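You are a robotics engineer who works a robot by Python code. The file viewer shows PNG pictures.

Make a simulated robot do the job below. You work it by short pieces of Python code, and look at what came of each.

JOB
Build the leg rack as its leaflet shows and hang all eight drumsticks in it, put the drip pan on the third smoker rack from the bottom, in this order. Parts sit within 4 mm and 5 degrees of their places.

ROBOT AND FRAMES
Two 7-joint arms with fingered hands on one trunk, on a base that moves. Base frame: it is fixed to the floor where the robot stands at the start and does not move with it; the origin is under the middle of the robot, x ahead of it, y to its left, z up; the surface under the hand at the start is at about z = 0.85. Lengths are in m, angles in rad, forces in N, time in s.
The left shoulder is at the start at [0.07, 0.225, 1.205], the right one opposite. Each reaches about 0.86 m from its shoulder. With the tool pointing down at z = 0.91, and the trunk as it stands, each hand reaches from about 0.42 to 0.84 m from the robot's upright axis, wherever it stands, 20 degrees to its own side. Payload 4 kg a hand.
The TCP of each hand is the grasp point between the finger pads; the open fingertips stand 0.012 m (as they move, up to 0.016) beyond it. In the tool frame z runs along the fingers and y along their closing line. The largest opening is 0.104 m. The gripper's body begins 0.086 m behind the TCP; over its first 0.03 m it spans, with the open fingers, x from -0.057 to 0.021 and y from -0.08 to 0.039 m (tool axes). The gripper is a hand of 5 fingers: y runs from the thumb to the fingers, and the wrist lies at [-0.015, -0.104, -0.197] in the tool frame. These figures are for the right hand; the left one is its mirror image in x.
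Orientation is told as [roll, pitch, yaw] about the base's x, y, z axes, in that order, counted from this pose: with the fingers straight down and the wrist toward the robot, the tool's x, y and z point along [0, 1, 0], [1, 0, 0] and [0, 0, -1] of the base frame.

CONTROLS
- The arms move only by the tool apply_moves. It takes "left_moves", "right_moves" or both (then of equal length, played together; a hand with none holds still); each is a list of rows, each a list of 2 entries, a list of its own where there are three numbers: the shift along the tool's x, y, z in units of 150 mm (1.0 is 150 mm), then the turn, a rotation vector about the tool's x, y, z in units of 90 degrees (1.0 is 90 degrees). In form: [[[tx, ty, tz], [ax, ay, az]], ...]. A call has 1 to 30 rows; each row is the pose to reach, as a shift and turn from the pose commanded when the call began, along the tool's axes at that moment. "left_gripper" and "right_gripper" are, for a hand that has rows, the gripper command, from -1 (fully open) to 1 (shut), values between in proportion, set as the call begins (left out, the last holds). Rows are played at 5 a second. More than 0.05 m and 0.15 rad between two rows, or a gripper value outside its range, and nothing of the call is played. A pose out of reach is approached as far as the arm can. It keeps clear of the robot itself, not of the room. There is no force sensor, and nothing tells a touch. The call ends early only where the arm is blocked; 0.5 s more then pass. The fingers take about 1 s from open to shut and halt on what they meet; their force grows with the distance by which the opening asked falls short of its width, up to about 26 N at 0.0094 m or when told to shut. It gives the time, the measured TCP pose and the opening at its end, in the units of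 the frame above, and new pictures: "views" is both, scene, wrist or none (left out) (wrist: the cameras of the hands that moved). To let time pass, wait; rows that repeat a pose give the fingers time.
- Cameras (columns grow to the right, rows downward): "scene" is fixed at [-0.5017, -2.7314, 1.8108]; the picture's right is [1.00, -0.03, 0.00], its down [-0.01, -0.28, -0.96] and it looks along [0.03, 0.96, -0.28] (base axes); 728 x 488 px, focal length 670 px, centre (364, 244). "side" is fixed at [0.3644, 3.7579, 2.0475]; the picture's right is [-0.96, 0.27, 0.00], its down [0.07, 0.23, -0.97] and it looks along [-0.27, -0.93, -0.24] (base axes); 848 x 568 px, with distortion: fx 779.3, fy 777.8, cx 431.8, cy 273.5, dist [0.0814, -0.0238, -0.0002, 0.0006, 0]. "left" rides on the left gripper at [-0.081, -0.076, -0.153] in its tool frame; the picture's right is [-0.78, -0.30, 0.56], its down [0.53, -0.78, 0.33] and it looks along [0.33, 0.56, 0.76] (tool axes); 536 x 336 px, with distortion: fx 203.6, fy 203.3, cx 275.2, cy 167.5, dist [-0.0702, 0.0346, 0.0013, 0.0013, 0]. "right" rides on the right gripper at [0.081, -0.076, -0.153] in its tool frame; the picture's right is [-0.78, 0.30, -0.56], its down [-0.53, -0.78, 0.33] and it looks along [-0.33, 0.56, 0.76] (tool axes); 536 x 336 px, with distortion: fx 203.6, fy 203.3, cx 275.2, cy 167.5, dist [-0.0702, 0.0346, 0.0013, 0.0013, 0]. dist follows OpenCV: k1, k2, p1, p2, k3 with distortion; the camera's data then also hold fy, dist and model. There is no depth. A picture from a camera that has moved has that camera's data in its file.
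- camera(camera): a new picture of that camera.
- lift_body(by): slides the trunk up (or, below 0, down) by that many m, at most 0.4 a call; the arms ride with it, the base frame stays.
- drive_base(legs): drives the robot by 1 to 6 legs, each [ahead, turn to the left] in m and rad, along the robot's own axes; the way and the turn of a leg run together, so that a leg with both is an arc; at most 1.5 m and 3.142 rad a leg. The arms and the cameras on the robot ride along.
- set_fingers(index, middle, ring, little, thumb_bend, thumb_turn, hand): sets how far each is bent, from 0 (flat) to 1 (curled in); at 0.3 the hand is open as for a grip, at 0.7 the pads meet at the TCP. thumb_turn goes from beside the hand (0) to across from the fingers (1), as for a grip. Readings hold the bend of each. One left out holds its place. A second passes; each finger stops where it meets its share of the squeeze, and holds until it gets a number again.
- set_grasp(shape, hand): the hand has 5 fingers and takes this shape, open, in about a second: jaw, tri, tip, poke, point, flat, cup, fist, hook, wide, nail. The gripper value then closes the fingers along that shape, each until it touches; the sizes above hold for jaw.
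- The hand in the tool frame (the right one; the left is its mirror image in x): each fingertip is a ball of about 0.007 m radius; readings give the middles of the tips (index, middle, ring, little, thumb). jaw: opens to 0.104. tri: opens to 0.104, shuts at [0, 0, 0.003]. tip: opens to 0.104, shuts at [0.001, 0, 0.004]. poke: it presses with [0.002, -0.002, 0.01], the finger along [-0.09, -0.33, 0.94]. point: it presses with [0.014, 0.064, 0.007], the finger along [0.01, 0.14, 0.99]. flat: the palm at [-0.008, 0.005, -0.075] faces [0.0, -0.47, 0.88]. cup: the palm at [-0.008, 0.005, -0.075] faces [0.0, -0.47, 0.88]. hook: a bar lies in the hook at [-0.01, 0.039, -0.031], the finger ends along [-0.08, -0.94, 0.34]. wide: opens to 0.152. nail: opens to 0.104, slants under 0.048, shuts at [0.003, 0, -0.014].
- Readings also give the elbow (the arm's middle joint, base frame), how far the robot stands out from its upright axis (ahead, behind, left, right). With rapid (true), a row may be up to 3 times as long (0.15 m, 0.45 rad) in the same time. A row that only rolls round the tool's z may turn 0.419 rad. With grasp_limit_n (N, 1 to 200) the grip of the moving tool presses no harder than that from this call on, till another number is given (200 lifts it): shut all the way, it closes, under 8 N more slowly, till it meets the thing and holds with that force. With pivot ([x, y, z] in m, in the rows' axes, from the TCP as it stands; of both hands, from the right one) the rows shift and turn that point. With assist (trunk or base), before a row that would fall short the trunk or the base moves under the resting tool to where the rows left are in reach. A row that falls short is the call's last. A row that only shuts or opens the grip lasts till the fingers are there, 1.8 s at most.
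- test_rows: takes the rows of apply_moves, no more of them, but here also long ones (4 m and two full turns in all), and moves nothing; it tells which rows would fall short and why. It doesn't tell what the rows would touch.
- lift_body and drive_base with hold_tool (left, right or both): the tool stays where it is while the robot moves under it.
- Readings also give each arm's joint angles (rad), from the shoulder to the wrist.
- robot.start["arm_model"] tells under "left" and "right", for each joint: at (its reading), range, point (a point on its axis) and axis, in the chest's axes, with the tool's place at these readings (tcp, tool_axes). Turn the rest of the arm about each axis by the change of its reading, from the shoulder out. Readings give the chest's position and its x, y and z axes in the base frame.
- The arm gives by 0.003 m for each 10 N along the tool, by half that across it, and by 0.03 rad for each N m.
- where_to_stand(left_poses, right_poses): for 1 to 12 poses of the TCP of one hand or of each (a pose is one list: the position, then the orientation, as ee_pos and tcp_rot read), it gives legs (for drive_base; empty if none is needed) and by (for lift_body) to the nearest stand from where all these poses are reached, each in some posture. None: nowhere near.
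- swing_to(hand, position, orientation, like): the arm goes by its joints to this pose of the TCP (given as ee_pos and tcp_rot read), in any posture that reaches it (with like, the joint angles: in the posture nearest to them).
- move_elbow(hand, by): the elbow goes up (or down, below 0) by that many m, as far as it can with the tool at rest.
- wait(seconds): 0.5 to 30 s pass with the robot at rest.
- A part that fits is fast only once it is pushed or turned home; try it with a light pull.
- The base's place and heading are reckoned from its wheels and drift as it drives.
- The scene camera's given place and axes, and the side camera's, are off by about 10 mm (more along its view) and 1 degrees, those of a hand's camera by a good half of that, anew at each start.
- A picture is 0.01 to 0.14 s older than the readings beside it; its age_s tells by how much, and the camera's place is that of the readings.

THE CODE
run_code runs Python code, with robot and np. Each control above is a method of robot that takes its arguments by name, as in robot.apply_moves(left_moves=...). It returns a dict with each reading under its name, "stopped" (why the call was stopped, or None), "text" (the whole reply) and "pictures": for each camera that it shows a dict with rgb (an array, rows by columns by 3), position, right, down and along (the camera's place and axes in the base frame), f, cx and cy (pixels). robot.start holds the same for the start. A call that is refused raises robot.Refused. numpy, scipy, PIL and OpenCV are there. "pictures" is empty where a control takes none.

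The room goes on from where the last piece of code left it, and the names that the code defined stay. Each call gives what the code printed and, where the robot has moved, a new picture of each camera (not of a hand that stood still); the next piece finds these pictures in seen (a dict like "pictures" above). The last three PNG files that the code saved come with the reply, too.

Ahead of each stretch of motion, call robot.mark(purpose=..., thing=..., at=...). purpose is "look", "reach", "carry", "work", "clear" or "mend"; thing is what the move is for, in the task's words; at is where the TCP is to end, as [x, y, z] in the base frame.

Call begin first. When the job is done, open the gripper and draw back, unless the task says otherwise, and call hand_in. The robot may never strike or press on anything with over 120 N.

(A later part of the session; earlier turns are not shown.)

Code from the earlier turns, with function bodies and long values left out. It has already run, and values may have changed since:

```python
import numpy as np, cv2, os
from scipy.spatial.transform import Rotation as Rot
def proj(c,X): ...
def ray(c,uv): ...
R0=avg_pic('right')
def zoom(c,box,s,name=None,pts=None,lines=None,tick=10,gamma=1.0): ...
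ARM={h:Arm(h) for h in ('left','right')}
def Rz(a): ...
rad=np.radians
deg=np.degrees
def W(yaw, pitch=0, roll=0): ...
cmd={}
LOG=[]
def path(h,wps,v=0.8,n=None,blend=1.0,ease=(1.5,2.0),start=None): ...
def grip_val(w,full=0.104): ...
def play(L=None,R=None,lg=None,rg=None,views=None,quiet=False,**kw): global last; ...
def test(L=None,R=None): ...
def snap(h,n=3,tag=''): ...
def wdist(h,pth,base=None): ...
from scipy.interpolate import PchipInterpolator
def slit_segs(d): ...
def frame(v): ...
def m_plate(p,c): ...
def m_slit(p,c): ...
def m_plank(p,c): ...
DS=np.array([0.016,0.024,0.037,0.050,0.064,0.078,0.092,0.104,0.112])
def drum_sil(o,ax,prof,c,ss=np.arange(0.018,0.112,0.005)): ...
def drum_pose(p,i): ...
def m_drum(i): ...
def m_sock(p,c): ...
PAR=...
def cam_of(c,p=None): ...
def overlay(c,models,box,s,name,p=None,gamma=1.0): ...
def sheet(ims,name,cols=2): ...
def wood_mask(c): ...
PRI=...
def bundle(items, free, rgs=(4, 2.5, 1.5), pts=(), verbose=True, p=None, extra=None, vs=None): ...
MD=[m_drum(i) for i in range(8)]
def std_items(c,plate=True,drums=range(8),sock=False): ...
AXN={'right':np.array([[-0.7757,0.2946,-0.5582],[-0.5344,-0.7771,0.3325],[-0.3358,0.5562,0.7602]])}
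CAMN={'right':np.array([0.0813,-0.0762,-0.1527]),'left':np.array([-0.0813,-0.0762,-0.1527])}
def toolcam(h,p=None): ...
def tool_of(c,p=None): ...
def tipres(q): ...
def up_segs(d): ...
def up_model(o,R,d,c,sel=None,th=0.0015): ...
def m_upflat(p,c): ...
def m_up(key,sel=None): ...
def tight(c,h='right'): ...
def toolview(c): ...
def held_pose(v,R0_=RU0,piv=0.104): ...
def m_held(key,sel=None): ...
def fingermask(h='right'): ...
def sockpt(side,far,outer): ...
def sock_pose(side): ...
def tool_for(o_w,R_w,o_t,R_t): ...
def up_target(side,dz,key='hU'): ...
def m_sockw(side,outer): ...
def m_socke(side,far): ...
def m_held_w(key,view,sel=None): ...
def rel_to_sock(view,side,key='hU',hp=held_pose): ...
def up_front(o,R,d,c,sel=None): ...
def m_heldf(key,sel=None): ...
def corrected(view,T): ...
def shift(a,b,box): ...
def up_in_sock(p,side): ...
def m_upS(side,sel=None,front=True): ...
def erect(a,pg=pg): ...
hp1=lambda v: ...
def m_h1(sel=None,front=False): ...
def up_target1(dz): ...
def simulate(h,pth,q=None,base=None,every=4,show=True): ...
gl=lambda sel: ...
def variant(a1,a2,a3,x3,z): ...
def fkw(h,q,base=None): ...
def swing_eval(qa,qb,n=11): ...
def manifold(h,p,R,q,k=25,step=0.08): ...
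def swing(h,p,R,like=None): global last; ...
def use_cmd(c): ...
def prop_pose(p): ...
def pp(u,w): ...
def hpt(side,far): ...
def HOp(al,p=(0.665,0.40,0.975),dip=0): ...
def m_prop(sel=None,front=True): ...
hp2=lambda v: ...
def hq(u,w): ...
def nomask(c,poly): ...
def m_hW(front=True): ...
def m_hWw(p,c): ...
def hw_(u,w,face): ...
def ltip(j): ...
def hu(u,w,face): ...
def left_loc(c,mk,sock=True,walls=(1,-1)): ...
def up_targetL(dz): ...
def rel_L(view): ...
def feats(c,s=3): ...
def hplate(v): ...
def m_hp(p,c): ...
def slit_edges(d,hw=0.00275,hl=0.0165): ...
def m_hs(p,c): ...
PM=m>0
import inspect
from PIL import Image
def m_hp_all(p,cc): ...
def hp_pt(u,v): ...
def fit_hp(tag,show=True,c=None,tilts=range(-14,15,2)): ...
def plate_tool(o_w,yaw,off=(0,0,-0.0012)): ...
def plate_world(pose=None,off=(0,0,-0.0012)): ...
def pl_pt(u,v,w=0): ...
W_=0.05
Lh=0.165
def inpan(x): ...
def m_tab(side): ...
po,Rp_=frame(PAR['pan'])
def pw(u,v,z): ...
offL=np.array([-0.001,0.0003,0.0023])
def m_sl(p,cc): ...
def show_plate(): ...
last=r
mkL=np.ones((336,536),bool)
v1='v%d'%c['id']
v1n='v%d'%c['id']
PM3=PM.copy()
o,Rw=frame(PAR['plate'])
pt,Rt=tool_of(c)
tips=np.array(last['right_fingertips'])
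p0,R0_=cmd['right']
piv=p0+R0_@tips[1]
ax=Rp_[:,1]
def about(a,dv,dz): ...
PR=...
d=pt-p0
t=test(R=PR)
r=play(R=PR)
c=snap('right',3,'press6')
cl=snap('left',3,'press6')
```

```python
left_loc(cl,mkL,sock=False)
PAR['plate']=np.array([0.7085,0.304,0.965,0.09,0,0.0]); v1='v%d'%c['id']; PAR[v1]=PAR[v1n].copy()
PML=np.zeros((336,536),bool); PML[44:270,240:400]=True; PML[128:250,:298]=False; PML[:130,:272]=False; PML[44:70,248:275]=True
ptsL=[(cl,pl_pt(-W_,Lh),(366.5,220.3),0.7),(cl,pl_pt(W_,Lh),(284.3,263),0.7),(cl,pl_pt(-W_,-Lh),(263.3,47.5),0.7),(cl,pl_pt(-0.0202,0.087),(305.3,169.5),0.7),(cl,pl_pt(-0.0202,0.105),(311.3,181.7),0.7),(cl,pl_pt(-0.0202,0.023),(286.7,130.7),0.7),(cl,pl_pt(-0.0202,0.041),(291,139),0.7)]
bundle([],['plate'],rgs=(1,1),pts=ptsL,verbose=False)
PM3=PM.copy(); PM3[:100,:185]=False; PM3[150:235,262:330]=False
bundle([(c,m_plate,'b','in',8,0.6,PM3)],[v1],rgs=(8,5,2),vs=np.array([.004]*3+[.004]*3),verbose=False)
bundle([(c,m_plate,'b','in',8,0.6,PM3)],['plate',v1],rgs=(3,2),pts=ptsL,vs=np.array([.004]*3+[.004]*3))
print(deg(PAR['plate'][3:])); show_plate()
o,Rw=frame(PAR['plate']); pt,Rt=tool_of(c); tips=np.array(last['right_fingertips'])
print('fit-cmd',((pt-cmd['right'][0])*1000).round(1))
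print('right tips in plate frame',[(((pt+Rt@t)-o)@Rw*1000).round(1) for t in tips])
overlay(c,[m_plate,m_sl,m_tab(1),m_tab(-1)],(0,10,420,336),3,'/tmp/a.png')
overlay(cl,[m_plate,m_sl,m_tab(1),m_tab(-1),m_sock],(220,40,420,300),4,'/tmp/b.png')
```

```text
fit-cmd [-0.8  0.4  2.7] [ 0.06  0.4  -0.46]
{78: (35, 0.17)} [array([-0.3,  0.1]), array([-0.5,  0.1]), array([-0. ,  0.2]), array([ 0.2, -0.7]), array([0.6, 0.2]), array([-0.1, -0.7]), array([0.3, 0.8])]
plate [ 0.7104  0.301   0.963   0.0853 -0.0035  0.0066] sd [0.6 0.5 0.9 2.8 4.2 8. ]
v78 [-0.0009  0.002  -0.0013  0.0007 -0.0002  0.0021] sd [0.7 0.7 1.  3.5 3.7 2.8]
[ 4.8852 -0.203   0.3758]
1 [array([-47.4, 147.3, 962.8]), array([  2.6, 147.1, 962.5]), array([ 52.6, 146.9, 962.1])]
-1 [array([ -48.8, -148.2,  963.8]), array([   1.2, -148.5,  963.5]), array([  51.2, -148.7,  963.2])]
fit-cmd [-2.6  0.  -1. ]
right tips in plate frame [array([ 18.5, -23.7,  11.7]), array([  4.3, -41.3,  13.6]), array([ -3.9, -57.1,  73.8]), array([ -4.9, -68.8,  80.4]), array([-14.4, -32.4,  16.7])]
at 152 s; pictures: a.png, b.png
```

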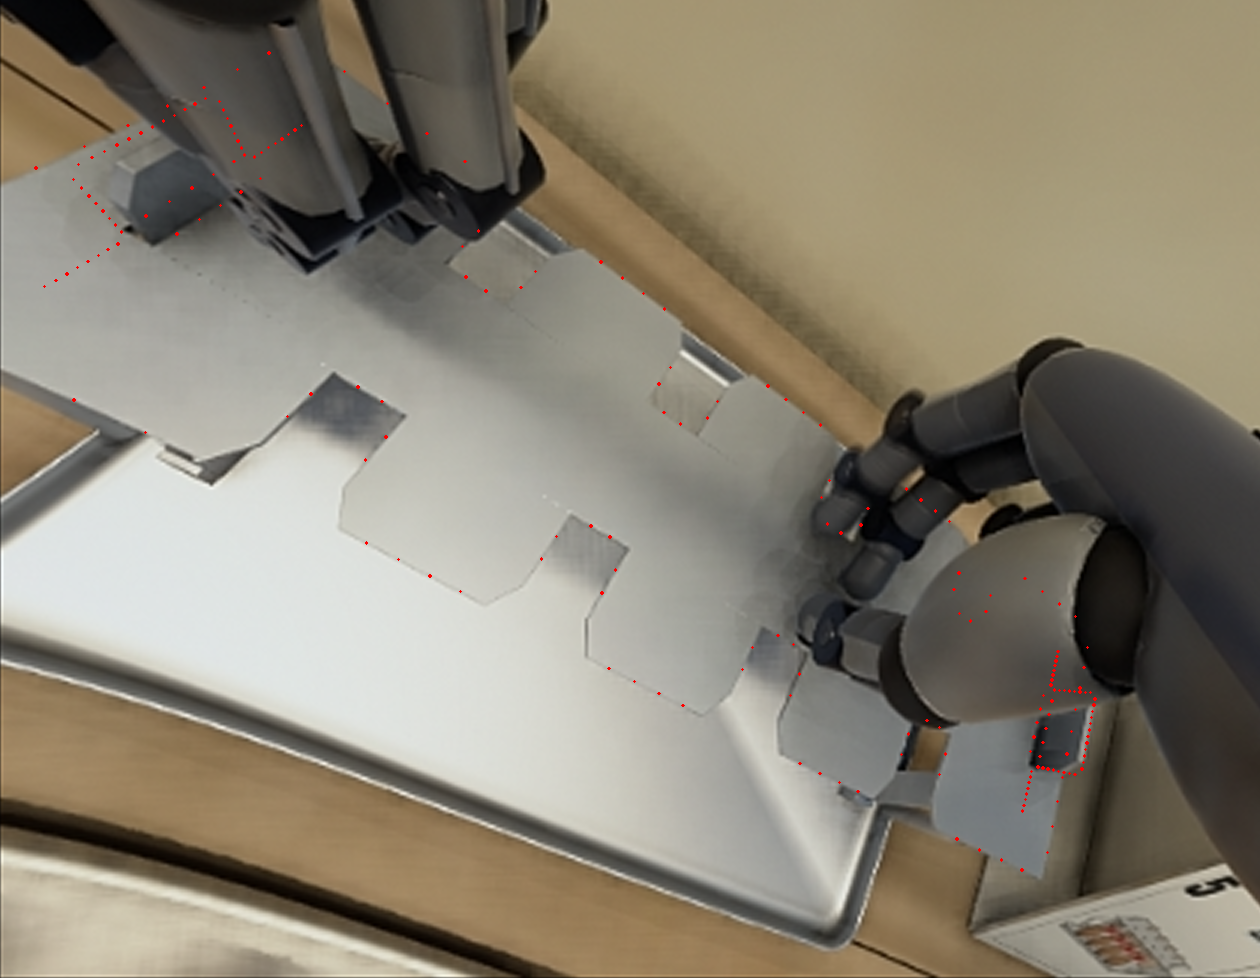

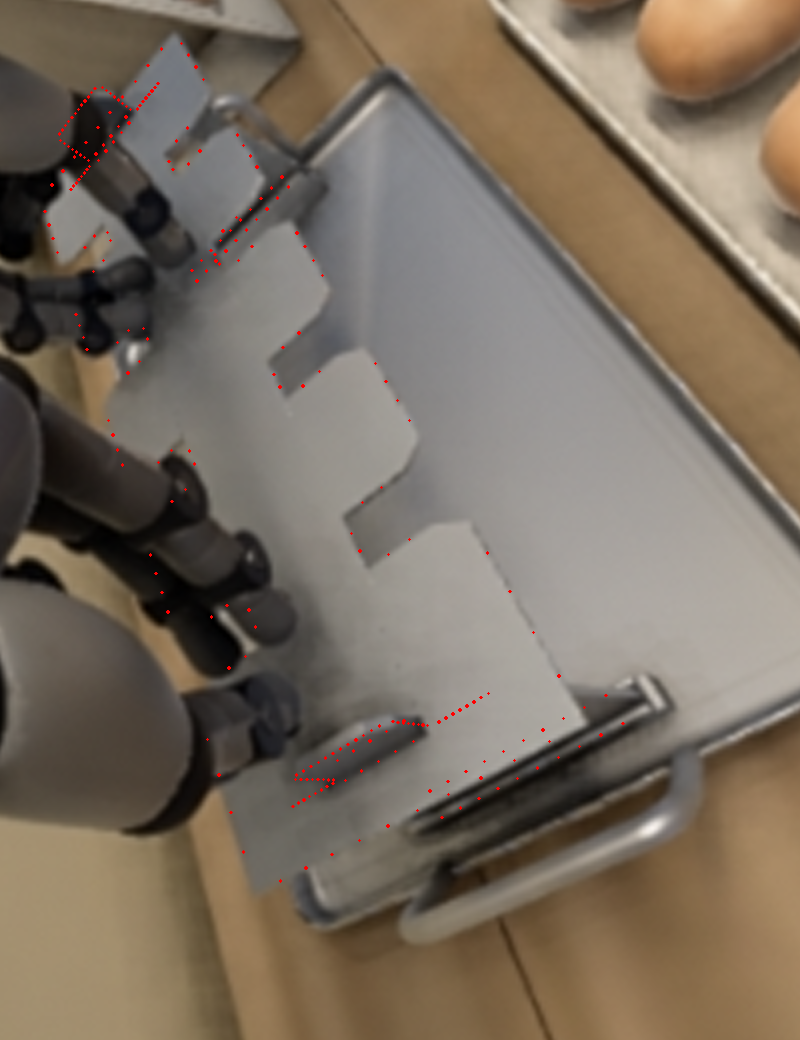

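```python
print(PAR['prof'],PAR['dz'])
x=[x for x in LOG if x['tag']=='push0' and x['h']=='left'][0]
A=zoom(x,(435,25,515,95),9,tick=0); B=overlay(x,[MD[0]],(435,25,515,95),9,None)
I=Image.new('RGB',(1440,630)); I.paste(A,(0,0)); I.paste(B,(720,0)); I.save('/tmp/a.png')
for i in range(8): print(i,PAR['d%d'%i])
print([(k,x['tag'],x['h']) for k,x in enumerate(LOG)][:45])
```

```text
[0.0074 0.0075 0.0095 0.0136 0.0186 0.0221 0.0232 0.0204 0.0158] [0.8822 0.1746]
0 [0.5112 0.3949 0.0423]
1 [0.5149 0.3232 0.0392]
2 [0.518  0.2518 0.0417]
3 [0.5215 0.1802 0.0361]
4 [0.3026 0.3857 3.1814]
5 [0.306  0.3143 3.1838]
6 [0.3095 0.2432 3.1744]
7 [0.3137 0.1711 3.1886]
[(0, 'start', 'left'), (1, 'start', 'right'), (2, 'stand', 'right'), (3, 'stand', 'left'), (4, 'hover up1', 'right'), (5, 'at up1', 'right'), (6, 'grip up1', 'right'), (7, 'lift up1', 'right'), (8, 'hover up2', 'right'), (9, 'grip up2', 'right'), (10, 'lift up2', 'right'), (11, 'over sockR', 'right'), (12, 'at sockR', 'right'), (13, 'in sockR', 'right'), (14, 'home sockR', 'right'), (15, 'above upR', 'right'), (16, 'over flat', 'right'), (17, 'nails down', 'right'), (18, 'nails shut', 'right'), (19, 'nails lift', 'right'), (20, 'erect', 'right'), (21, 'mid carry', 'right'), (22, 'B over sockL', 'right'), (23, 'watch', 'left'), (24, 'hover prop', 'right'), (25, 'grip prop', 'right'), (26, 'lift prop', 'right'), (27, 'HO', 'right'), (28, 'HO', 'left'), (29, 'at tab', 'left'), (30, 'at tab', 'right'), (31, 'left holds', 'left'), (32, 'left holds', 'right'), (33, 'over sockL', 'left'), (34, 'in sockL', 'left'), (35, 'home sockL', 'left'), (36, 'over plate', 'right'), (37, 'standby', 'left'), (38, 'at plate', 'right'), (39, 'grip plate', 'right'), (40, 'lift plate', 'right'), (41, 'after slip', 'right'), (42, 'over plate 2',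 'right'), (43, 'at plate 2', 'right'), (44, 'grip plate 2', 'right')]
at 152 s; pictures: a.png
```

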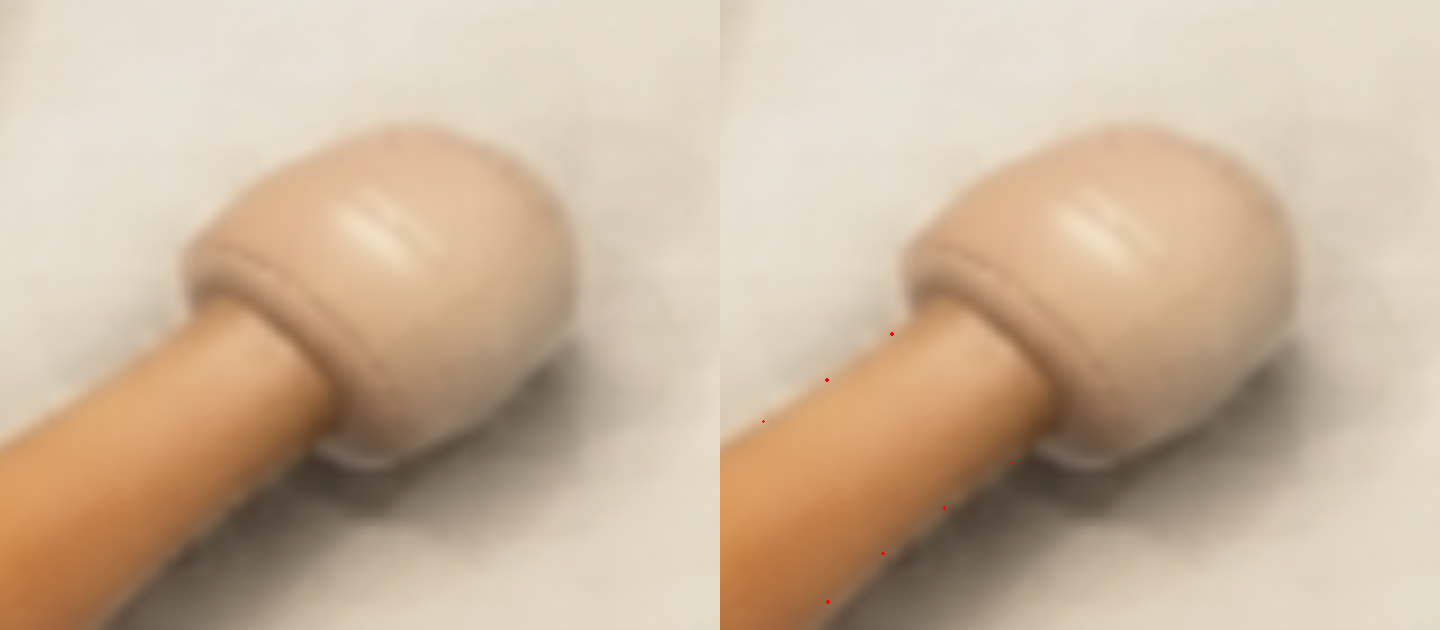

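```python
import matplotlib; matplotlib.use('Agg'); import matplotlib.pyplot as plt
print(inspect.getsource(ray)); print(DS)
x=[x for x in LOG if x['tag']=='push0' and x['h']=='left'][0]
outl=np.array([(182,270),(195,240),(230,203),(280,170),(340,138),(400,123),(450,130),(500,152),(550,200),(575,250),(578,300),(565,350),(530,390),(480,428),(430,455),(380,468),(340,462),(190,305)])/9+[435,25]-0.5+0.5/9
neck=np.array([(150,342),(100,377),(50,408),(300,455),(250,500),(200,548),(150,598)])/9+[435,25]-0.5+0.5/9
o,ax_=drum_pose(PAR,0); cc=cam_of(x)
ss=np.arange(-0.004,0.035,0.0005)
def rho(uv):
    d=ray(cc,uv); d=d[1] if isinstance(d,tuple) else d
    t=(ss-(cc['position']-o)@ax_)/(d@ax_); X=cc['position']+t[:,None]*d-o; return np.linalg.norm(X-(X@ax_)[:,None]*ax_,axis=1)
plt.figure(figsize=(10,5))
for uv in outl: plt.plot(ss*1000,rho(uv)*1000,'b',lw=0.6)
for uv in neck: plt.plot(ss*1000,rho(uv)*1000,'r',lw=0.6)
plt.ylim(0,16); plt.gca().set_aspect('equal'); plt.grid(); plt.savefig('/tmp/a.png',dpi=110)
print(o,ax_)
```

```text
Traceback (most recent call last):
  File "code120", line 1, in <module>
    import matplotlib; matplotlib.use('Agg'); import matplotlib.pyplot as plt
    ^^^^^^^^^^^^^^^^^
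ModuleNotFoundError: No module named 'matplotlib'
at 152 s; pictures: none, as the robot has not moved
```

```python
print(DS)
x=[x for x in LOG if x['tag']=='push0' and x['h']=='left'][0]
outl=np.array([(182,270),(195,240),(230,203),(280,170),(340,138),(400,123),(450,130),(500,152),(550,200),(575,250),(578,300),(565,350),(530,390),(480,428),(430,455),(380,468),(340,462),(190,305)])/9+[435,25]-0.5+0.5/9
neck=np.array([(150,342),(100,377),(50,408),(300,455),(250,500),(200,548),(150,598)])/9+[435,25]-0.5+0.5/9
o,ax_=drum_pose(PAR,0); cc=cam_of(x)
ss=np.arange(-0.004,0.035,0.001)
def rho(uv):
    d=ray(cc,uv); d=np.ravel(d[1] if isinstance(d,tuple) else d)
    t=(ss-(cc['position']-o)@ax_)/(d@ax_); X=cc['position']+t[:,None]*d-o; return np.linalg.norm(X-(X@ax_)[:,None]*ax_,axis=1)
RA=np.array([rho(uv) for uv in outl]); RN=np.array([rho(uv) for uv in neck])
up=[0,1,2,3,4,5,6,7,17]; dn=[8,9,10,11,12,13,14,15,16]
for k,s in enumerate(ss): print(round(s*1000),(RA[up,k].min()*1000).round(1),(RA[dn,k].min()*1000).round(1),(RN[:3,k].min()*1000).round(1),(RN[3:,k].min()*1000).round(1))
print(o,ax_)
```

```text
[0.016 0.024 0.037 0.05  0.064 0.078 0.092 0.104 0.112]
-4 6.3 4.9 80.2 71.0
-3 4.7 2.5 76.8 67.7
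-2 4.1 1.3 73.4 64.4
-1 4.9 3.2 70.0 61.1
0 6.7 5.6 66.6 57.8
1 8.9 8.0 63.2 54.5
2 11.1 9.8 59.8 51.3
3 12.4 11.1 56.4 48.0
4 12.6 12.2 53.0 44.7
5 13.2 13.1 49.7 41.5
6 13.6 13.1 46.3 38.2
7 13.3 13.5 42.9 35.0
8 13.6 13.8 39.6 31.7
9 14.1 13.5 36.2 28.5
10 13.6 13.8 32.9 25.3
11 13.7 13.5 29.6 22.2
12 13.3 13.2 26.3 19.1
13 12.8 12.8 23.1 16.1
14 10.7 11.5 19.9 13.2
15 9.1 10.1 16.8 10.6
16 8.5 9.6 13.9 8.5
17 9.2 10.2 11.3 7.4
18 10.8 11.7 9.2 7.6
19 13.0 13.8 8.1 9.2
20 15.6 16.3 8.3 9.6
21 18.4 19.0 9.8 8.3
22 21.3 21.9 9.2 8.3
23 24.3 24.8 8.1 9.7
24 27.4 27.9 8.6 11.8
25 30.5 30.9 10.4 9.8
26 33.6 34.0 9.3 9.2
27 36.7 37.1 8.4 10.1
28 39.9 40.3 9.2 12.1
29 43.1 43.4 11.4 12.4
30 46.3 46.6 14.3 10.7
31 49.5 49.8 17.6 10.5
32 52.6 53.0 21.1 11.9
33 55.9 56.1 24.7 14.4
34 59.1 59.3 28.4 17.5
35 62.3 62.5 32.2 21.0
[0.4227 0.3911 0.8665] [0.9839 0.0417 0.1737]
at 152 s; pictures: none, as the robot has not moved
```

```python
print(ARM['left'].rng.T)
PLT=PAR['plate'].copy(); ZP=0.963
def sw(u,v,z):  # a point in the seated plate's frame, z absolute
    return np.array([PLT[0],PLT[1],0])+Rz(PLT[3])@[u,v,0]+[0,0,z]
SG=0.0085   # pinch this far from the knob's end
TIPZ=0.0035
def knob(i,s=SG): o,a=drum_pose(PAR,i); return o+s*a
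def tool_at(pinch,R,off=None): return (np.array(pinch)-R@[0,0,TIPZ]-(offL if off is None else off),R)
def Rpick(i,pitch):
    yaw=PAR['d%d'%i][2]; yaw=yaw-np.pi if yaw>1.5 else yaw
    return Rz(yaw)@W(-90,pitch)
def Rslot(pitch): return Rz(PLT[3])@W(-90,pitch)
def carry_wps(i,v,rear,pp,ps):
    k=knob(i); o,a=drum_pose(PAR,i); d=np.r_[a[:2],0]; d/=np.linalg.norm(d); Rp=Rpick(i,pp); Rs=Rslot(ps); zi=ZP+0.022-SG
    lift=[tool_at(k+[0,0,0.03]+0.002*d,Rp),tool_at(k+[0,0,0.08]+0.012*d,Rp),tool_at(k+[0,0,0.135]+0.015*d,Rp)]
    sg=1 if rear else -1
    if rear: go=[tool_at(sw(-0.12,v,1.105),Rs),tool_at(sw(0.082,v,1.105),Rs),tool_at(sw(0.082,v,1.03),Rs)]
    else: go=[tool_at(sw(-0.085,v,1.04),Rs)]
    ins=[tool_at(sw(sg*0.068,v,zi+0.008),Rs),tool_at(sw(sg*0.058,v,zi),Rs),tool_at(sw(sg*0.0285,v,zi),Rs)]
    return tool_at(k,Rp),lift,go,ins
q=None; cur=cmd['left']
for i,v,rear,pp,ps in ((7,-0.096,1,-5,18),(4,0.096,1,-5,18),(3,-0.096,0,25,5),(0,0.096,0,25,5)):
    g,lift,go,ins=carry_wps(i,v,rear,pp,ps)
    P=path('left',[(g[0]+[0.03,0,0.13],g[1]),(g[0]+[0,0,0.03],g[1]),g],start=cur)
    P2=path('left',lift+go+ins,start=g)
    print('--',i,len(P),len(P2),wdist('left',P+P2).min().round(3),wdist('left',P+P2).max().round(3))
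    q=simulate('left',P+P2,q=q,every=6); cur=(ins[-1][0]+[0,0,0.04],ins[-1][1])
```

```text
[[-1.1519 -0.4014 -2.5656  0.0349 -2.8623 -2.0071 -3.002 ]
 [ 2.9671  2.5656  2.5656  2.5133  2.8623  2.0071  3.002 ]]
-- 7 15 20 0.347 0.595
0 [ 0.71  0.43 -0.58  1.45  1.2  -1.42 -1.06] dq 0.04 e 0.0 elb [0.39 0.63 1.12]
6 [ 0.51  0.3  -0.77  1.93  0.98 -1.49 -0.53] dq 0.08 e 0.0 elb [0.35 0.59 1.07]
12 [ 0.26  0.19 -1.07  1.91  0.67 -1.3  -0.4 ] dq 0.09 e 0.0 elb [0.28 0.55 1.03]
18 [ 0.34  0.13 -1.03  2.12  0.68 -1.55 -0.23] dq 0.1 e 0.0 elb [0.31 0.53 1.04]
24 [ 0.74  0.06 -0.83  1.87  0.75 -1.55 -0.46] dq 0.08 e 0.0 elb [0.42 0.51 1.11]
30 [ 1.05 -0.09 -0.7   0.92  0.93 -1.21 -1.04] dq 0.14 e 0.0 elb [0.48 0.47 1.19]
34 [ 0.82 -0.03 -0.77  1.11  0.84 -1.12 -0.98] dq 0.06 e 0.0 elb [0.44 0.49 1.13]
-- 4 15 20 0.262 0.549
0 [ 0.84  0.   -0.75  1.24  0.85 -1.23 -0.9 ] dq 0.13 e 0.0 elb [0.44 0.5  1.13]
6 [ 0.45  0.39 -0.65  2.    1.02 -1.51 -0.64] dq 0.1 e 0.0 elb [0.33 0.62 1.07]
12 [-0.06  0.68 -0.57  2.18  1.04 -1.3  -0.8 ] dq 0.08 e 0.0 elb [0.18 0.7  1.08]
18 [ 0.03  0.71 -0.5   2.42  1.12 -1.46 -0.59] dq 0.09 e 0.0 elb [0.2  0.71 1.09]
24 [ 0.57  0.53 -0.49  2.13  1.11 -1.56 -0.68] dq 0.09 e 0.0 elb [0.35 0.66 1.11]
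30 [ 0.91  0.3  -0.56  1.23  1.11 -1.38 -1.19] dq 0.11 e 0.0 elb [0.45 0.6  1.16]
34 [ 0.67  0.36 -0.57  1.4   1.07 -1.26 -1.19] dq 0.05 e 0.0 elb [0.39 0.61 1.11]
-- 3 14 12 0.342 0.553
0 [ 0.7   0.37 -0.57  1.51  1.06 -1.33 -1.09] dq 0.11 e 0.0 elb [0.4  0.62 1.12]
6 [ 0.4   0.26 -0.84  2.06  0.57 -1.35 -0.65] dq 0.1 e 0.0 elb [0.32 0.57 1.05]
12 [ 0.12  0.23 -1.14  1.93  0.12 -1.01 -0.53] dq 0.09 e 0.0 elb [0.23 0.56 1.02]
18 [ 0.35  0.09 -0.96  2.1   0.39 -1.45 -0.53] dq 0.14 e 0.0 elb [0.31 0.52 1.04]
24 [ 0.72 -0.06 -0.66  1.24  0.83 -1.36 -0.88] dq 0.13 e 0.0 elb [0.42 0.48 1.11]
25 [ 0.75 -0.07 -0.66  1.19  0.84 -1.35 -0.9 ] dq 0.05 e 0.0 elb [0.43 0.47 1.11]
-- 0 13 12 0.256 0.528
0 [ 0.75 -0.04 -0.65  1.33  0.84 -1.44 -0.82] dq 0.14 e 0.0 elb [0.43 0.48 1.12]
6 [ 0.17  0.49 -0.56  2.28  0.77 -1.38 -0.8 ] dq 0.12 e 0.0 elb [0.25 0.65 1.05]
12 [-0.3   0.66 -0.55  2.17  0.64 -0.82 -1.08] dq 0.03 e 0.0 elb [0.12 0.69 1.08]
18 [ 0.22  0.59 -0.46  2.27  0.97 -1.42 -0.8 ] dq 0.16 e 0.0 elb [0.26 0.68 1.07]
24 [ 0.64  0.35 -0.53  1.46  1.12 -1.46 -1.04] dq 0.04 e 0.0 elb [0.38 0.61 1.1 ]
at 152 s; pictures: none, as the robot has not moved
```

```python
obs=(np.array([0.57,-0.03,1.06]),W(35,5))
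vc=dict(position=obs[0]+obs[1]@CAMN['right'],f=203.6,fy=203.3,cx=275.2,cy=167.5,dist=R0['dist']); vc['right'],vc['down'],vc['along']=AXN['right']@obs[1].T
for nm,X in (('rear R',sw(0.03,-0.096,0.97)),('rear L',sw(0.03,0.096,0.97)),('front R bottom',sw(-0.03,-0.096,0.86)),('front L bottom',sw(-0.03,0.096,0.86)),('high',sw(0.08,-0.096,1.05)),('k7',knob(7)),('k3',knob(3))): print(nm,proj(vc,X).round(0))
p,R=cmd['right']
PR=path('right',[(p+[-0.005,-0.01,0.04],R),(np.array([0.63,0.12,1.06]),W(20,0)),obs],v=0.8)
g,lift,go,ins=carry_wps(7,-0.096,1,-5,18)
p,R=cmd['left']
PL=path('left',[(p+[-0.02,0,0.025],R),(np.array([0.47,0.26,1.0]),g[1]),(g[0]+[0,0,0.06],g[1]),(g[0]+[0,0,0.03],g[1])],v=0.8)
print(len(PL),len(PR)); simulate('right',PR); print(test(L=PL,R=PR)[:400])
```

```text
rear R [248.  66.]
rear L [198. -16.]
front R bottom [201. 104.]
front L bottom [156.  28.]
high [289.  36.]
k7 [-63. 143.]
k3 [ 29. 134.]
14 11
0 [ 1.25  0.38 -1.56  1.55  0.77 -1.27  1.25] dq 0.02 e 0.0 elb [ 0.51 -0.04  1.24]
4 [ 1.29  0.89 -1.54  2.08  0.78 -1.16  1.09] dq 0.14 e 0.0 elb [ 0.44 -0.18  1.28]
8 [ 1.27  1.47 -1.6   2.25  0.98 -0.7   0.5 ] dq 0.21 e 0.0 elb [ 0.28 -0.28  1.33]
10 [ 1.27  1.6  -1.62  2.23  1.16 -0.59  0.21] dq 0.08 e 0.0 elb [ 0.24 -0.28  1.34]
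every row is in reach
left fingertips at the last pose, as now bent (base frame): [[0.387, 0.165, 0.898], [0.403, 0.166, 0.897], [0.424, 0.183, 0.954], [0.435, 0.184, 0.96], [0.394, 0.184, 0.898]]
right fingertips at the last pose, as now bent (base frame): [[0.579, -0.014, 1.057], [0.582, -0.033, 1.057], [0.573, -0.055, 1.115], [0.578, -0.064, 1.123], [0.562, -0.036, 1.056]]
at 152 s; pictures: scene, side
```

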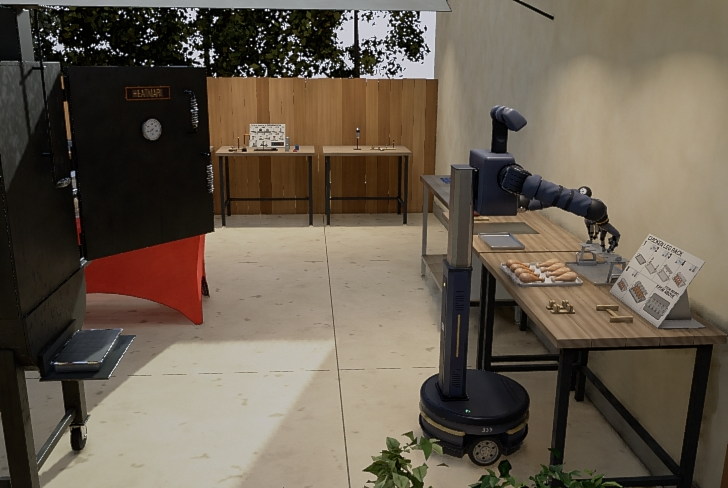

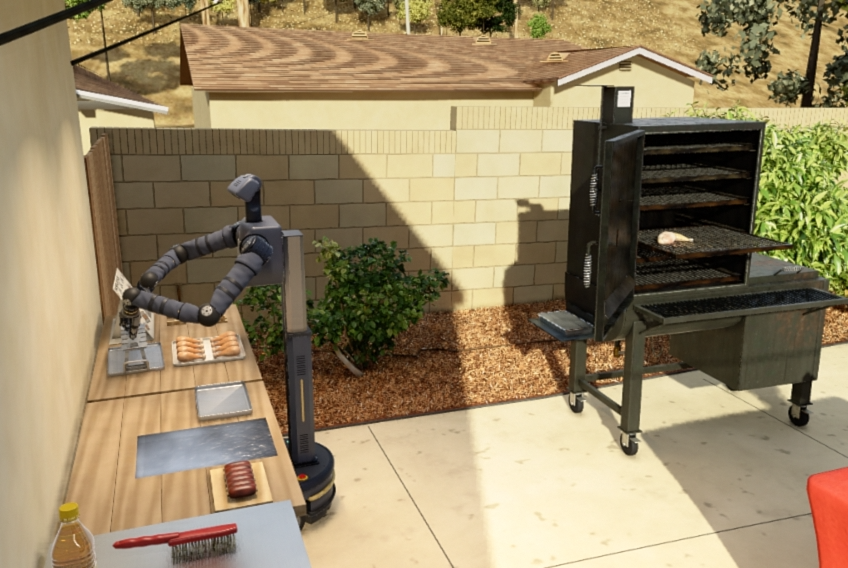

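```python
obs=(np.array([0.575,-0.01,1.06]),W(55,5,15))
vc=dict(position=obs[0]+obs[1]@CAMN['right'],f=203.6,fy=203.3,cx=275.2,cy=167.5,dist=R0['dist']); vc['right'],vc['down'],vc['along']=AXN['right']@obs[1].T
for nm,X in (('rear R',sw(0.03,-0.096,0.97)),('rear L',sw(0.03,0.096,0.97)),('front R bottom',sw(-0.03,-0.096,0.86)),('front L bottom',sw(-0.03,0.096,0.86)),('high',sw(0.08,-0.096,1.05)),('k7',knob(7)),('k3',knob(3))): print(nm,proj(vc,X).round(0),end='; ')
p,R=cmd['right']
PR=path('right',[(p+[-0.005,-0.01,0.04],R),(np.array([0.63,0.12,1.06]),W(25,0,6)),obs],v=0.8)
print(len(PR)); simulate('right',PR); t=test(L=PL,R=PR); print(t[:60]); assert 'every row' in t
robot.mark(purpose='reach',thing='first drumstick',at=list(map(float,g[0])))
last=robot.set_grasp(shape='tip',hand='left'); print(last['left_fingertips'])
r=play(L=PL,R=PR,lg=grip_val(0.042),rg=grip_val(0.03),grasp_limit_n=200)
print(r['left_fingertips'],r['right_fingertips'])
cl=snap('left',3,'hover d7'); cl['id']=len(LOG)-1
c=snap('right',3,'obs'); c['id']=len(LOG)-1; use_cmd(c)
overlay(cl,MD,(0,0,536,336),2,'/tmp/a.png')
```

```text
rear R [279. 129.]; rear L [249.  75.]; front R bottom [234. 158.]; front L bottom [212. 102.]; high [316. 106.]; k7 [ 52. 156.]; k3 [ 98. 157.]; 12
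0 [ 1.24  0.38 -1.56  1.55  0.77 -1.27  1.25] dq 0.02 e 0.0 elb [ 0.51 -0.04  1.24]
4 [ 1.26  0.92 -1.53  2.06  0.81 -1.03  1.03] dq 0.15 e 0.0 elb [ 0.43 -0.19  1.28]
8 [ 1.27  1.42 -1.63  2.11  1.49 -0.47 -0.05] dq 0.43 e 0.0 elb [ 0.29 -0.27  1.32]
11 [ 1.21  1.55 -1.61  1.99  2.26 -0.54 -1.03] dq 0.1 e 0.0 elb [ 0.25 -0.28  1.33]
every row is in reach
left fingertips at the last pose, as n
[[-0.0012, 0.0556, 0.0027], [0.009, -0.0054, -0.0459], [0.0247, -0.0075, -0.0555], [0.0359, -0.0076, -0.0618], [0.0003, -0.0579, 0.002]]
t 156.3 stopped None chest [0.1308, 0.2698, 1.3412] base [0.1272, 0.2723, 0.049]
  left pos [0.3946, 0.174, 0.901] err mm [-0.6 -0.6  1.8] deg [-0.1 -0.1 -0.1] w 0.0423 q [0.237, 0.178, -1.058, 1.911, 0.648, -1.302, -0.415] elb [0.2752, 0.5432, 1.0259]
  right pos [0.5741, -0.0101, 1.0597] err mm [-0.9 -0.1 -0.3] deg [ 0.   0.2 -0.1] w 0.0304 q [1.173, 1.56, -1.567, 1.998, 2.262, -0.539, -1.026] elb [0.2509, -0.2784, 1.3326]
[[0.0003, 0.0282, 0.0036], [0.0092, -0.0032, -0.0471], [0.0247, -0.0075, -0.0555], [0.0362, -0.0073, -0.061], [0.0, -0.03, 0.0033]] [[0.0088, 0.0215, 0.0036], [-0.0089, 0.0222, 0.0042], [-0.0257, -0.0079, -0.0564], [-0.0361, -0.0074, -0.0628], [0.0003, -0.0229, 0.0032]]
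at 156 s; pictures: scene, right, left, side, a.png
```

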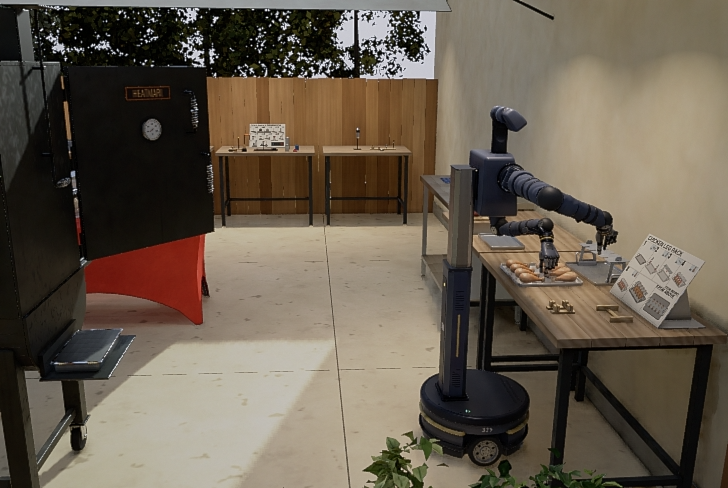

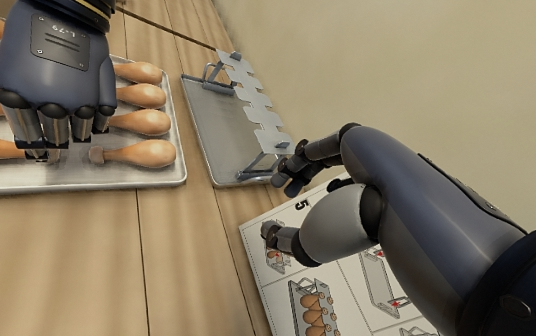

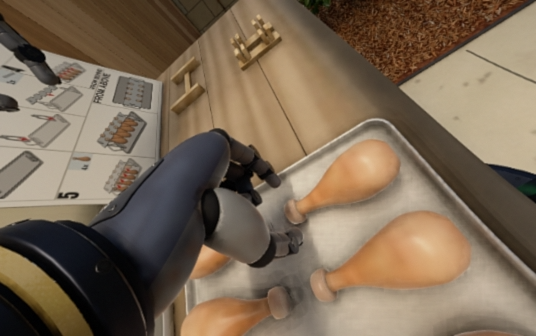

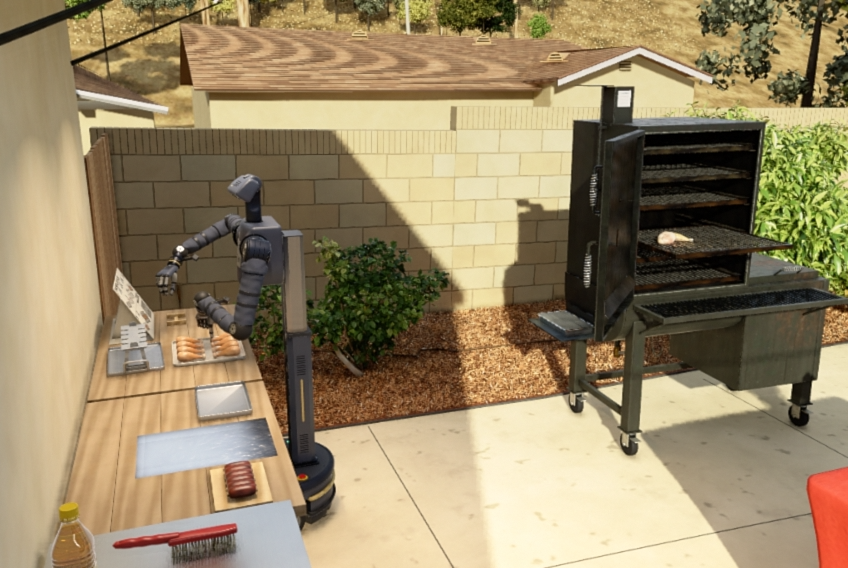

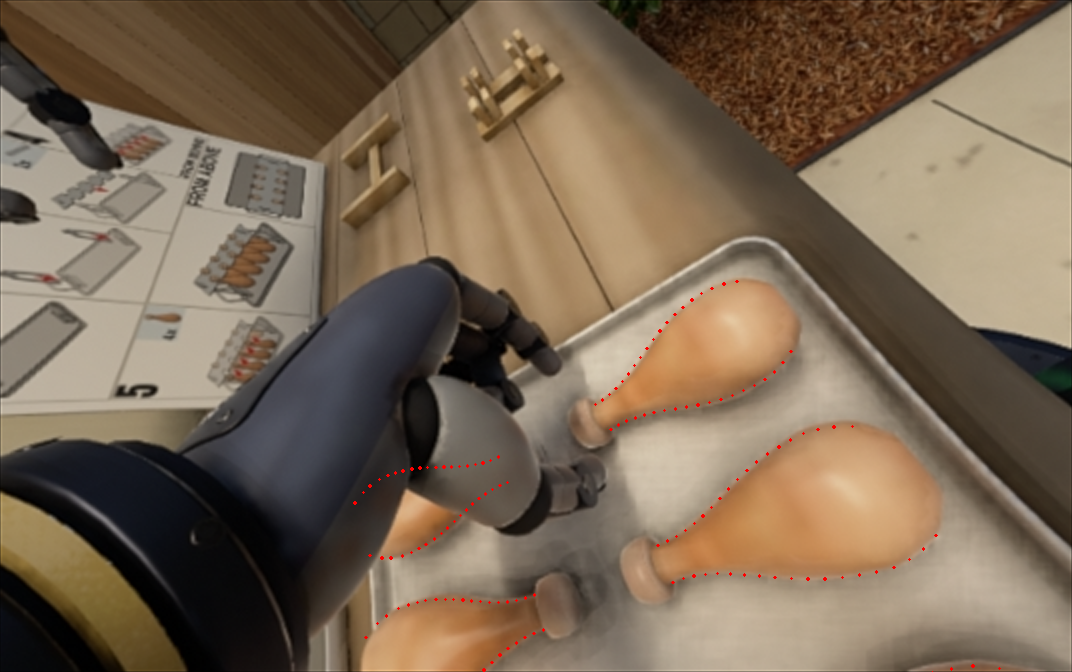

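```python
KS=np.array([0.0,0.001,0.002,0.003,0.005,0.008,0.011,0.013,0.0136]); KR=np.array([0.0065,0.0085,0.0104,0.0117,0.0128,0.0132,0.0130,0.0123,0.011])
_ks=np.linspace(0,0.0136,40); _kr=PchipInterpolator(KS,KR)(_ks)
PAR['knob']=np.array([1.0,0.0,1.0]); PRI['knob']=(np.array([1.0,0.0,1.0]),np.array([0.1,0.002,0.1]))
def knob_sil(o,ax,c,kp,n=24):
    v=c['position']-(o+0.007*ax); v/=np.linalg.norm(v); e1=ax-(ax@v)*v; e1/=np.linalg.norm(e1); e2=np.cross(v,e1)
    th=np.linspace(rad(62),rad(298),n); N=np.cos(th)[:,None]*e1+np.sin(th)[:,None]*e2; N=N+0.013/np.linalg.norm(c['position']-o)*v
    na=N@ax; npp=N-na[:,None]*ax; nr=np.linalg.norm(npp,axis=1); ks=_ks*kp[2]+kp[1]; kr=_kr*kp[0]
    sc=na[:,None]*ks+nr[:,None]*kr; w=np.exp((sc-sc.max(1,keepdims=True))/2e-5); w/=w.sum(1,keepdims=True)
    X=o+(w@ks)[:,None]*ax+(w@kr)[:,None]*npp/nr[:,None]
    return X,X+0.001*N,X+0.001*np.cross(N,v)
MK=[(lambda p,c,i=i: knob_sil(*drum_pose(p,i),c,p['knob'])) for i in range(8)]
HL=np.ones((336,536),np.uint8); cv2.fillPoly(HL,[np.array([(0,215),(85,218),(160,150),(205,124),(232,126),(262,145),(285,175),(282,192),(264,192),(264,212),(272,226),(306,224),(307,252),(275,262),(258,272),(228,258),(205,248),(195,275),(158,322),(158,336),(0,336)])],0); HL=HL>0
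def loc_left(cl,ds,mask=HL,free=(),verbose=False):
    v='v%d'%cl['id']; it=[(cl,m_plank,'g','dark',2.5,0.5,wood_mask(cl)&mask)]+[(cl,MD[i],'rb','in',4,0.8,mask) for i in ds]+[(cl,MK[i],'rb','in',2,0.8,mask) for i in ds]
    bundle(it,[v],rgs=(4,2),verbose=False,vs=np.array([.002]*3+[.003]*3))
    if free: bundle(it,[v]+list(free),rgs=(2,1.5),verbose=verbose,vs=np.array([.002]*3+[.003]*3))
    pt,Rt=tool_of(cl); print('fit-cmd',((pt-cl['cmd'][0])*1000).round(1),deg(Rot.from_matrix(Rt@cl['cmd'][1].T).as_rotvec()).round(2)); return pt-cl['cmd'][0]
d7=PAR['d7'].copy()
off=loc_left(cl,[7,6,2,3,5],free=['knob','d7'],verbose=True); print(PAR['d7']-d7)
overlay(cl,[MD[7],MK[7],MD[6],MK[6],MK[2],MD[2]],(230,120,480,336),5,'/tmp/a.png')
print('tips',proj(toolcam('left'),np.array(last['left_fingertips'])[[0,4]]))
```

```text
{80: (197, 0.27)} []
v80 [-0.0006  0.001   0.0001 -0.0008 -0.0011 -0.0014] sd [0.5 0.5 0.3 1.8 1.5 1.5]
knob [0.9292 0.0002 0.9976] sd [12.3  0.3 60.4]
d7 [0.3128 0.1715 3.1768] sd [0.3 0.3 4.6]
fit-cmd [-1.1  0.5  1.4] [-0.11 -0.05 -0.36]
[-0.001   0.0004 -0.0119]
tips [[273.0802 181.3486]
 [292.7334 236.4344]]
at 156 s; pictures: a.png
```

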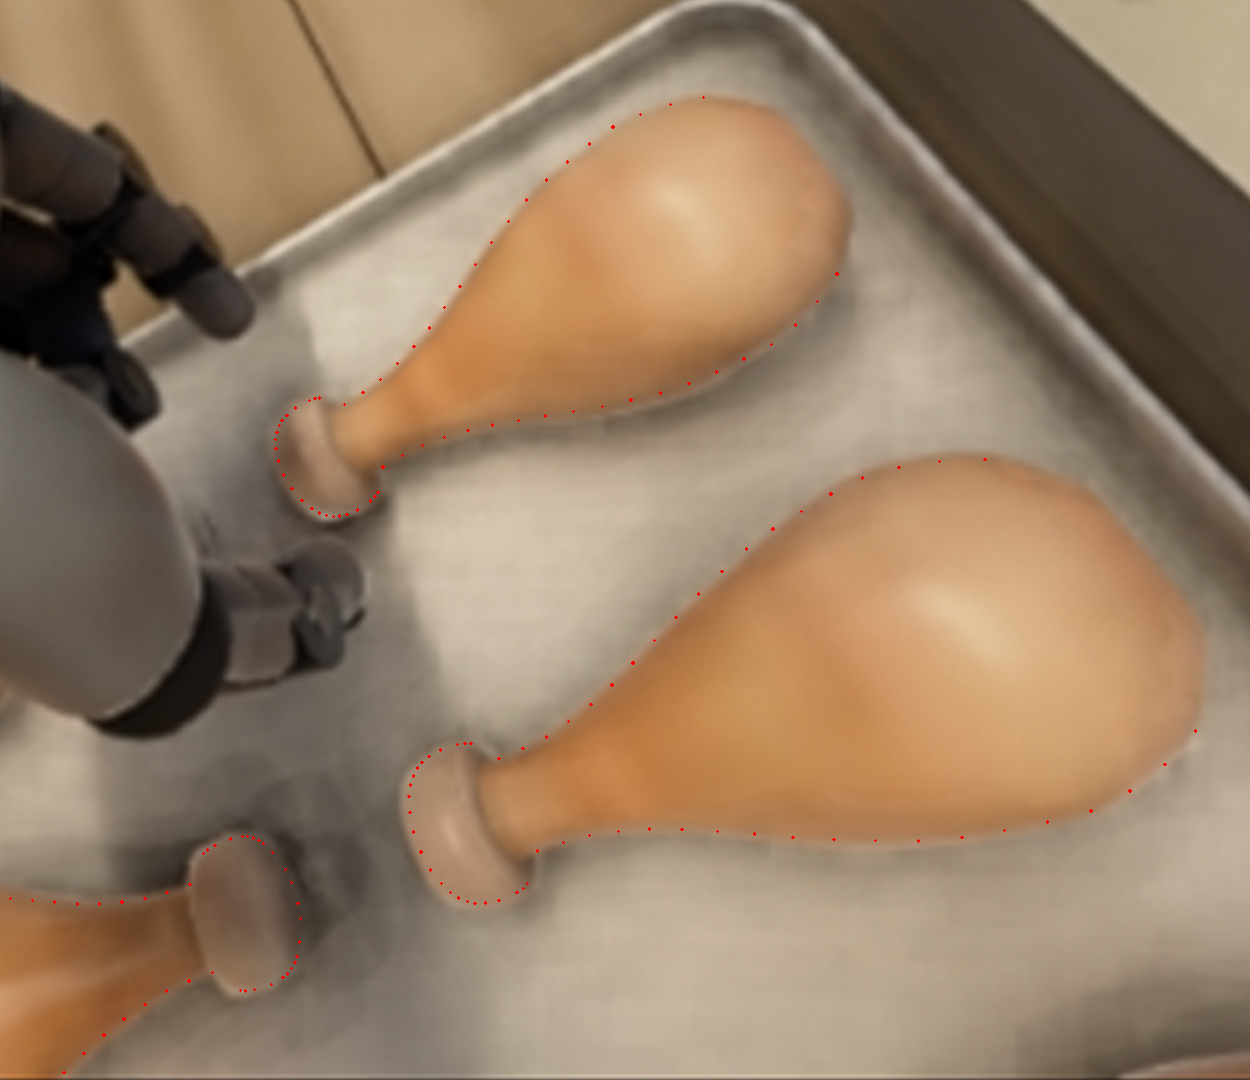

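```python
PAR['knob']=np.array([0.97,0.0,1.0])
offP=off.copy()
g=tool_at(knob(7),Rpick(7,-5),offP)
r=play(L=path('left',[g],n=3,ease=(1,2.5)),lg=grip_val(0.036),quiet=True)
r=play(L=[g],lg=1.0,grasp_limit_n=4)
print(r['left_fingertips'])
cl=snap('left',3,'pinch d7'); cl['id']=len(LOG)-1
off=loc_left(cl,[6,2,5,1])
overlay(cl,[MD[7],MK[7]],(230,120,420,290),6,'/tmp/a.png')
```

```text
t 158.6 stopped None chest [0.1307, 0.2698, 1.3412] base [0.1272, 0.2723, 0.049]
  left pos [0.3942, 0.1738, 0.8711] err mm [-0.2 -0.1  1. ] deg [ 0.  -0.1  0.2] w 0.0206 q [0.223, 0.185, -1.072, 1.834, 0.653, -1.227, -0.468] elb [0.2672, 0.544, 1.0247]
[[-0.0004, 0.0193, 0.0052], [0.008, -0.0034, -0.0519], [0.0243, -0.0074, -0.0611], [0.0363, -0.0079, -0.0666], [-0.0001, -0.0188, 0.0034]]
fit-cmd [-0.4  1.   2.6] [ 0.03  0.13 -0.05]
at 159 s; pictures: scene, left, side, a.png
```

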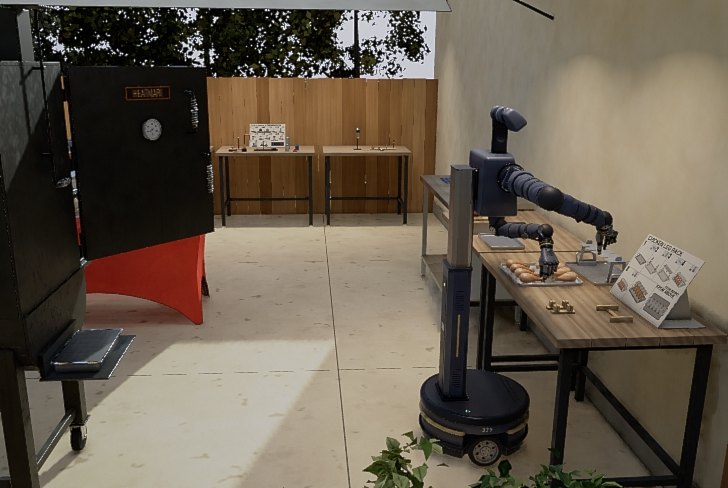

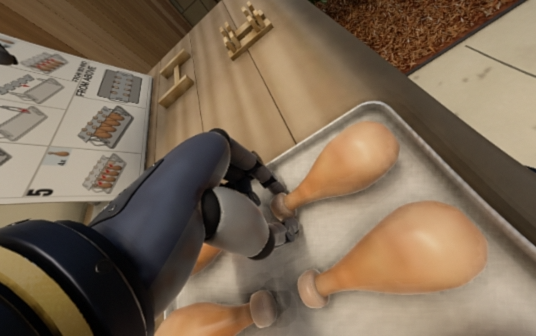

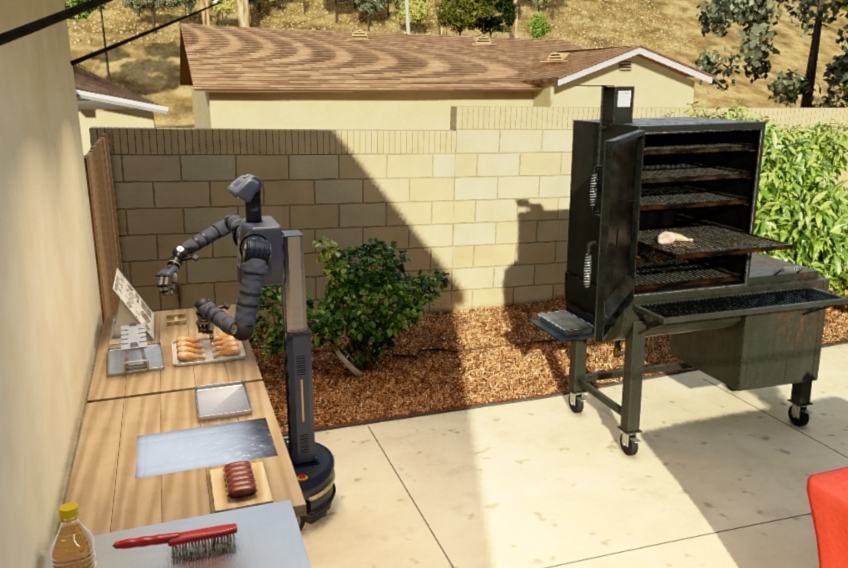

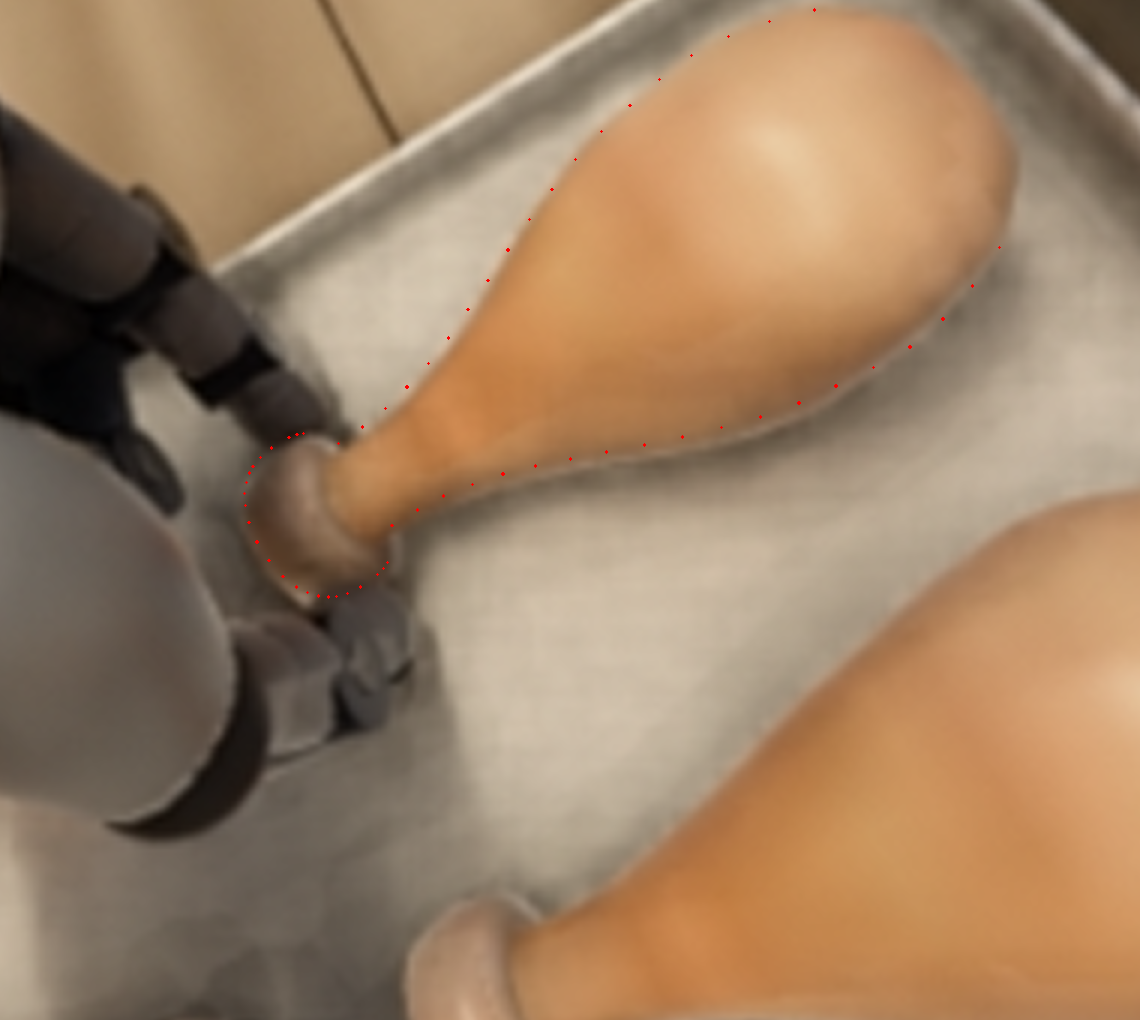

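```python
robot.mark(purpose='carry',thing='first drumstick',at=list(map(float,sw(0.0285,-0.096,0.975))))
k=knob(7); Rk=cmd['left'][1]
PL=path('left',[tool_at(k+[-0.003,0,0.03],Rk,offP),tool_at(k+[-0.018,0,0.075],Rk,offP),tool_at(k+[-0.022,0,0.13],Rk,offP)],n=9,ease=(2,2.5))
r=play(L=PL)
print(r['left_fingertips'])
cl=snap('left',3,'lift d7'); cl['id']=len(LOG)-1
c=snap('right',3,'lift d7'); c['id']=len(LOG)-1; use_cmd(c)
zoom(cl,(220,120,440,336),5,'/tmp/a.png',tick=0); zoom(c,(0,20,200,200),5,'/tmp/b.png',tick=0)
```

```text
t 161.0 stopped None chest [0.1308, 0.2697, 1.3414] base [0.1272, 0.2723, 0.049]
  left pos [0.3722, 0.1735, 1.0024] err mm [-0.2 -0.4  2.3] deg [ 0.  -0.1  0. ] w 0.002 q [0.326, 0.117, -1.054, 2.164, 0.674, -1.58, -0.202] elb [0.3024, 0.5241, 1.0338]
[[-0.001, 0.0098, 0.0046], [0.0089, -0.004, -0.0468], [0.0255, -0.007, -0.0552], [0.0353, -0.0079, -0.0616], [0.0003, -0.0082, 0.0031]]
at 161 s; pictures: scene, left, side, a.png, b.png
```

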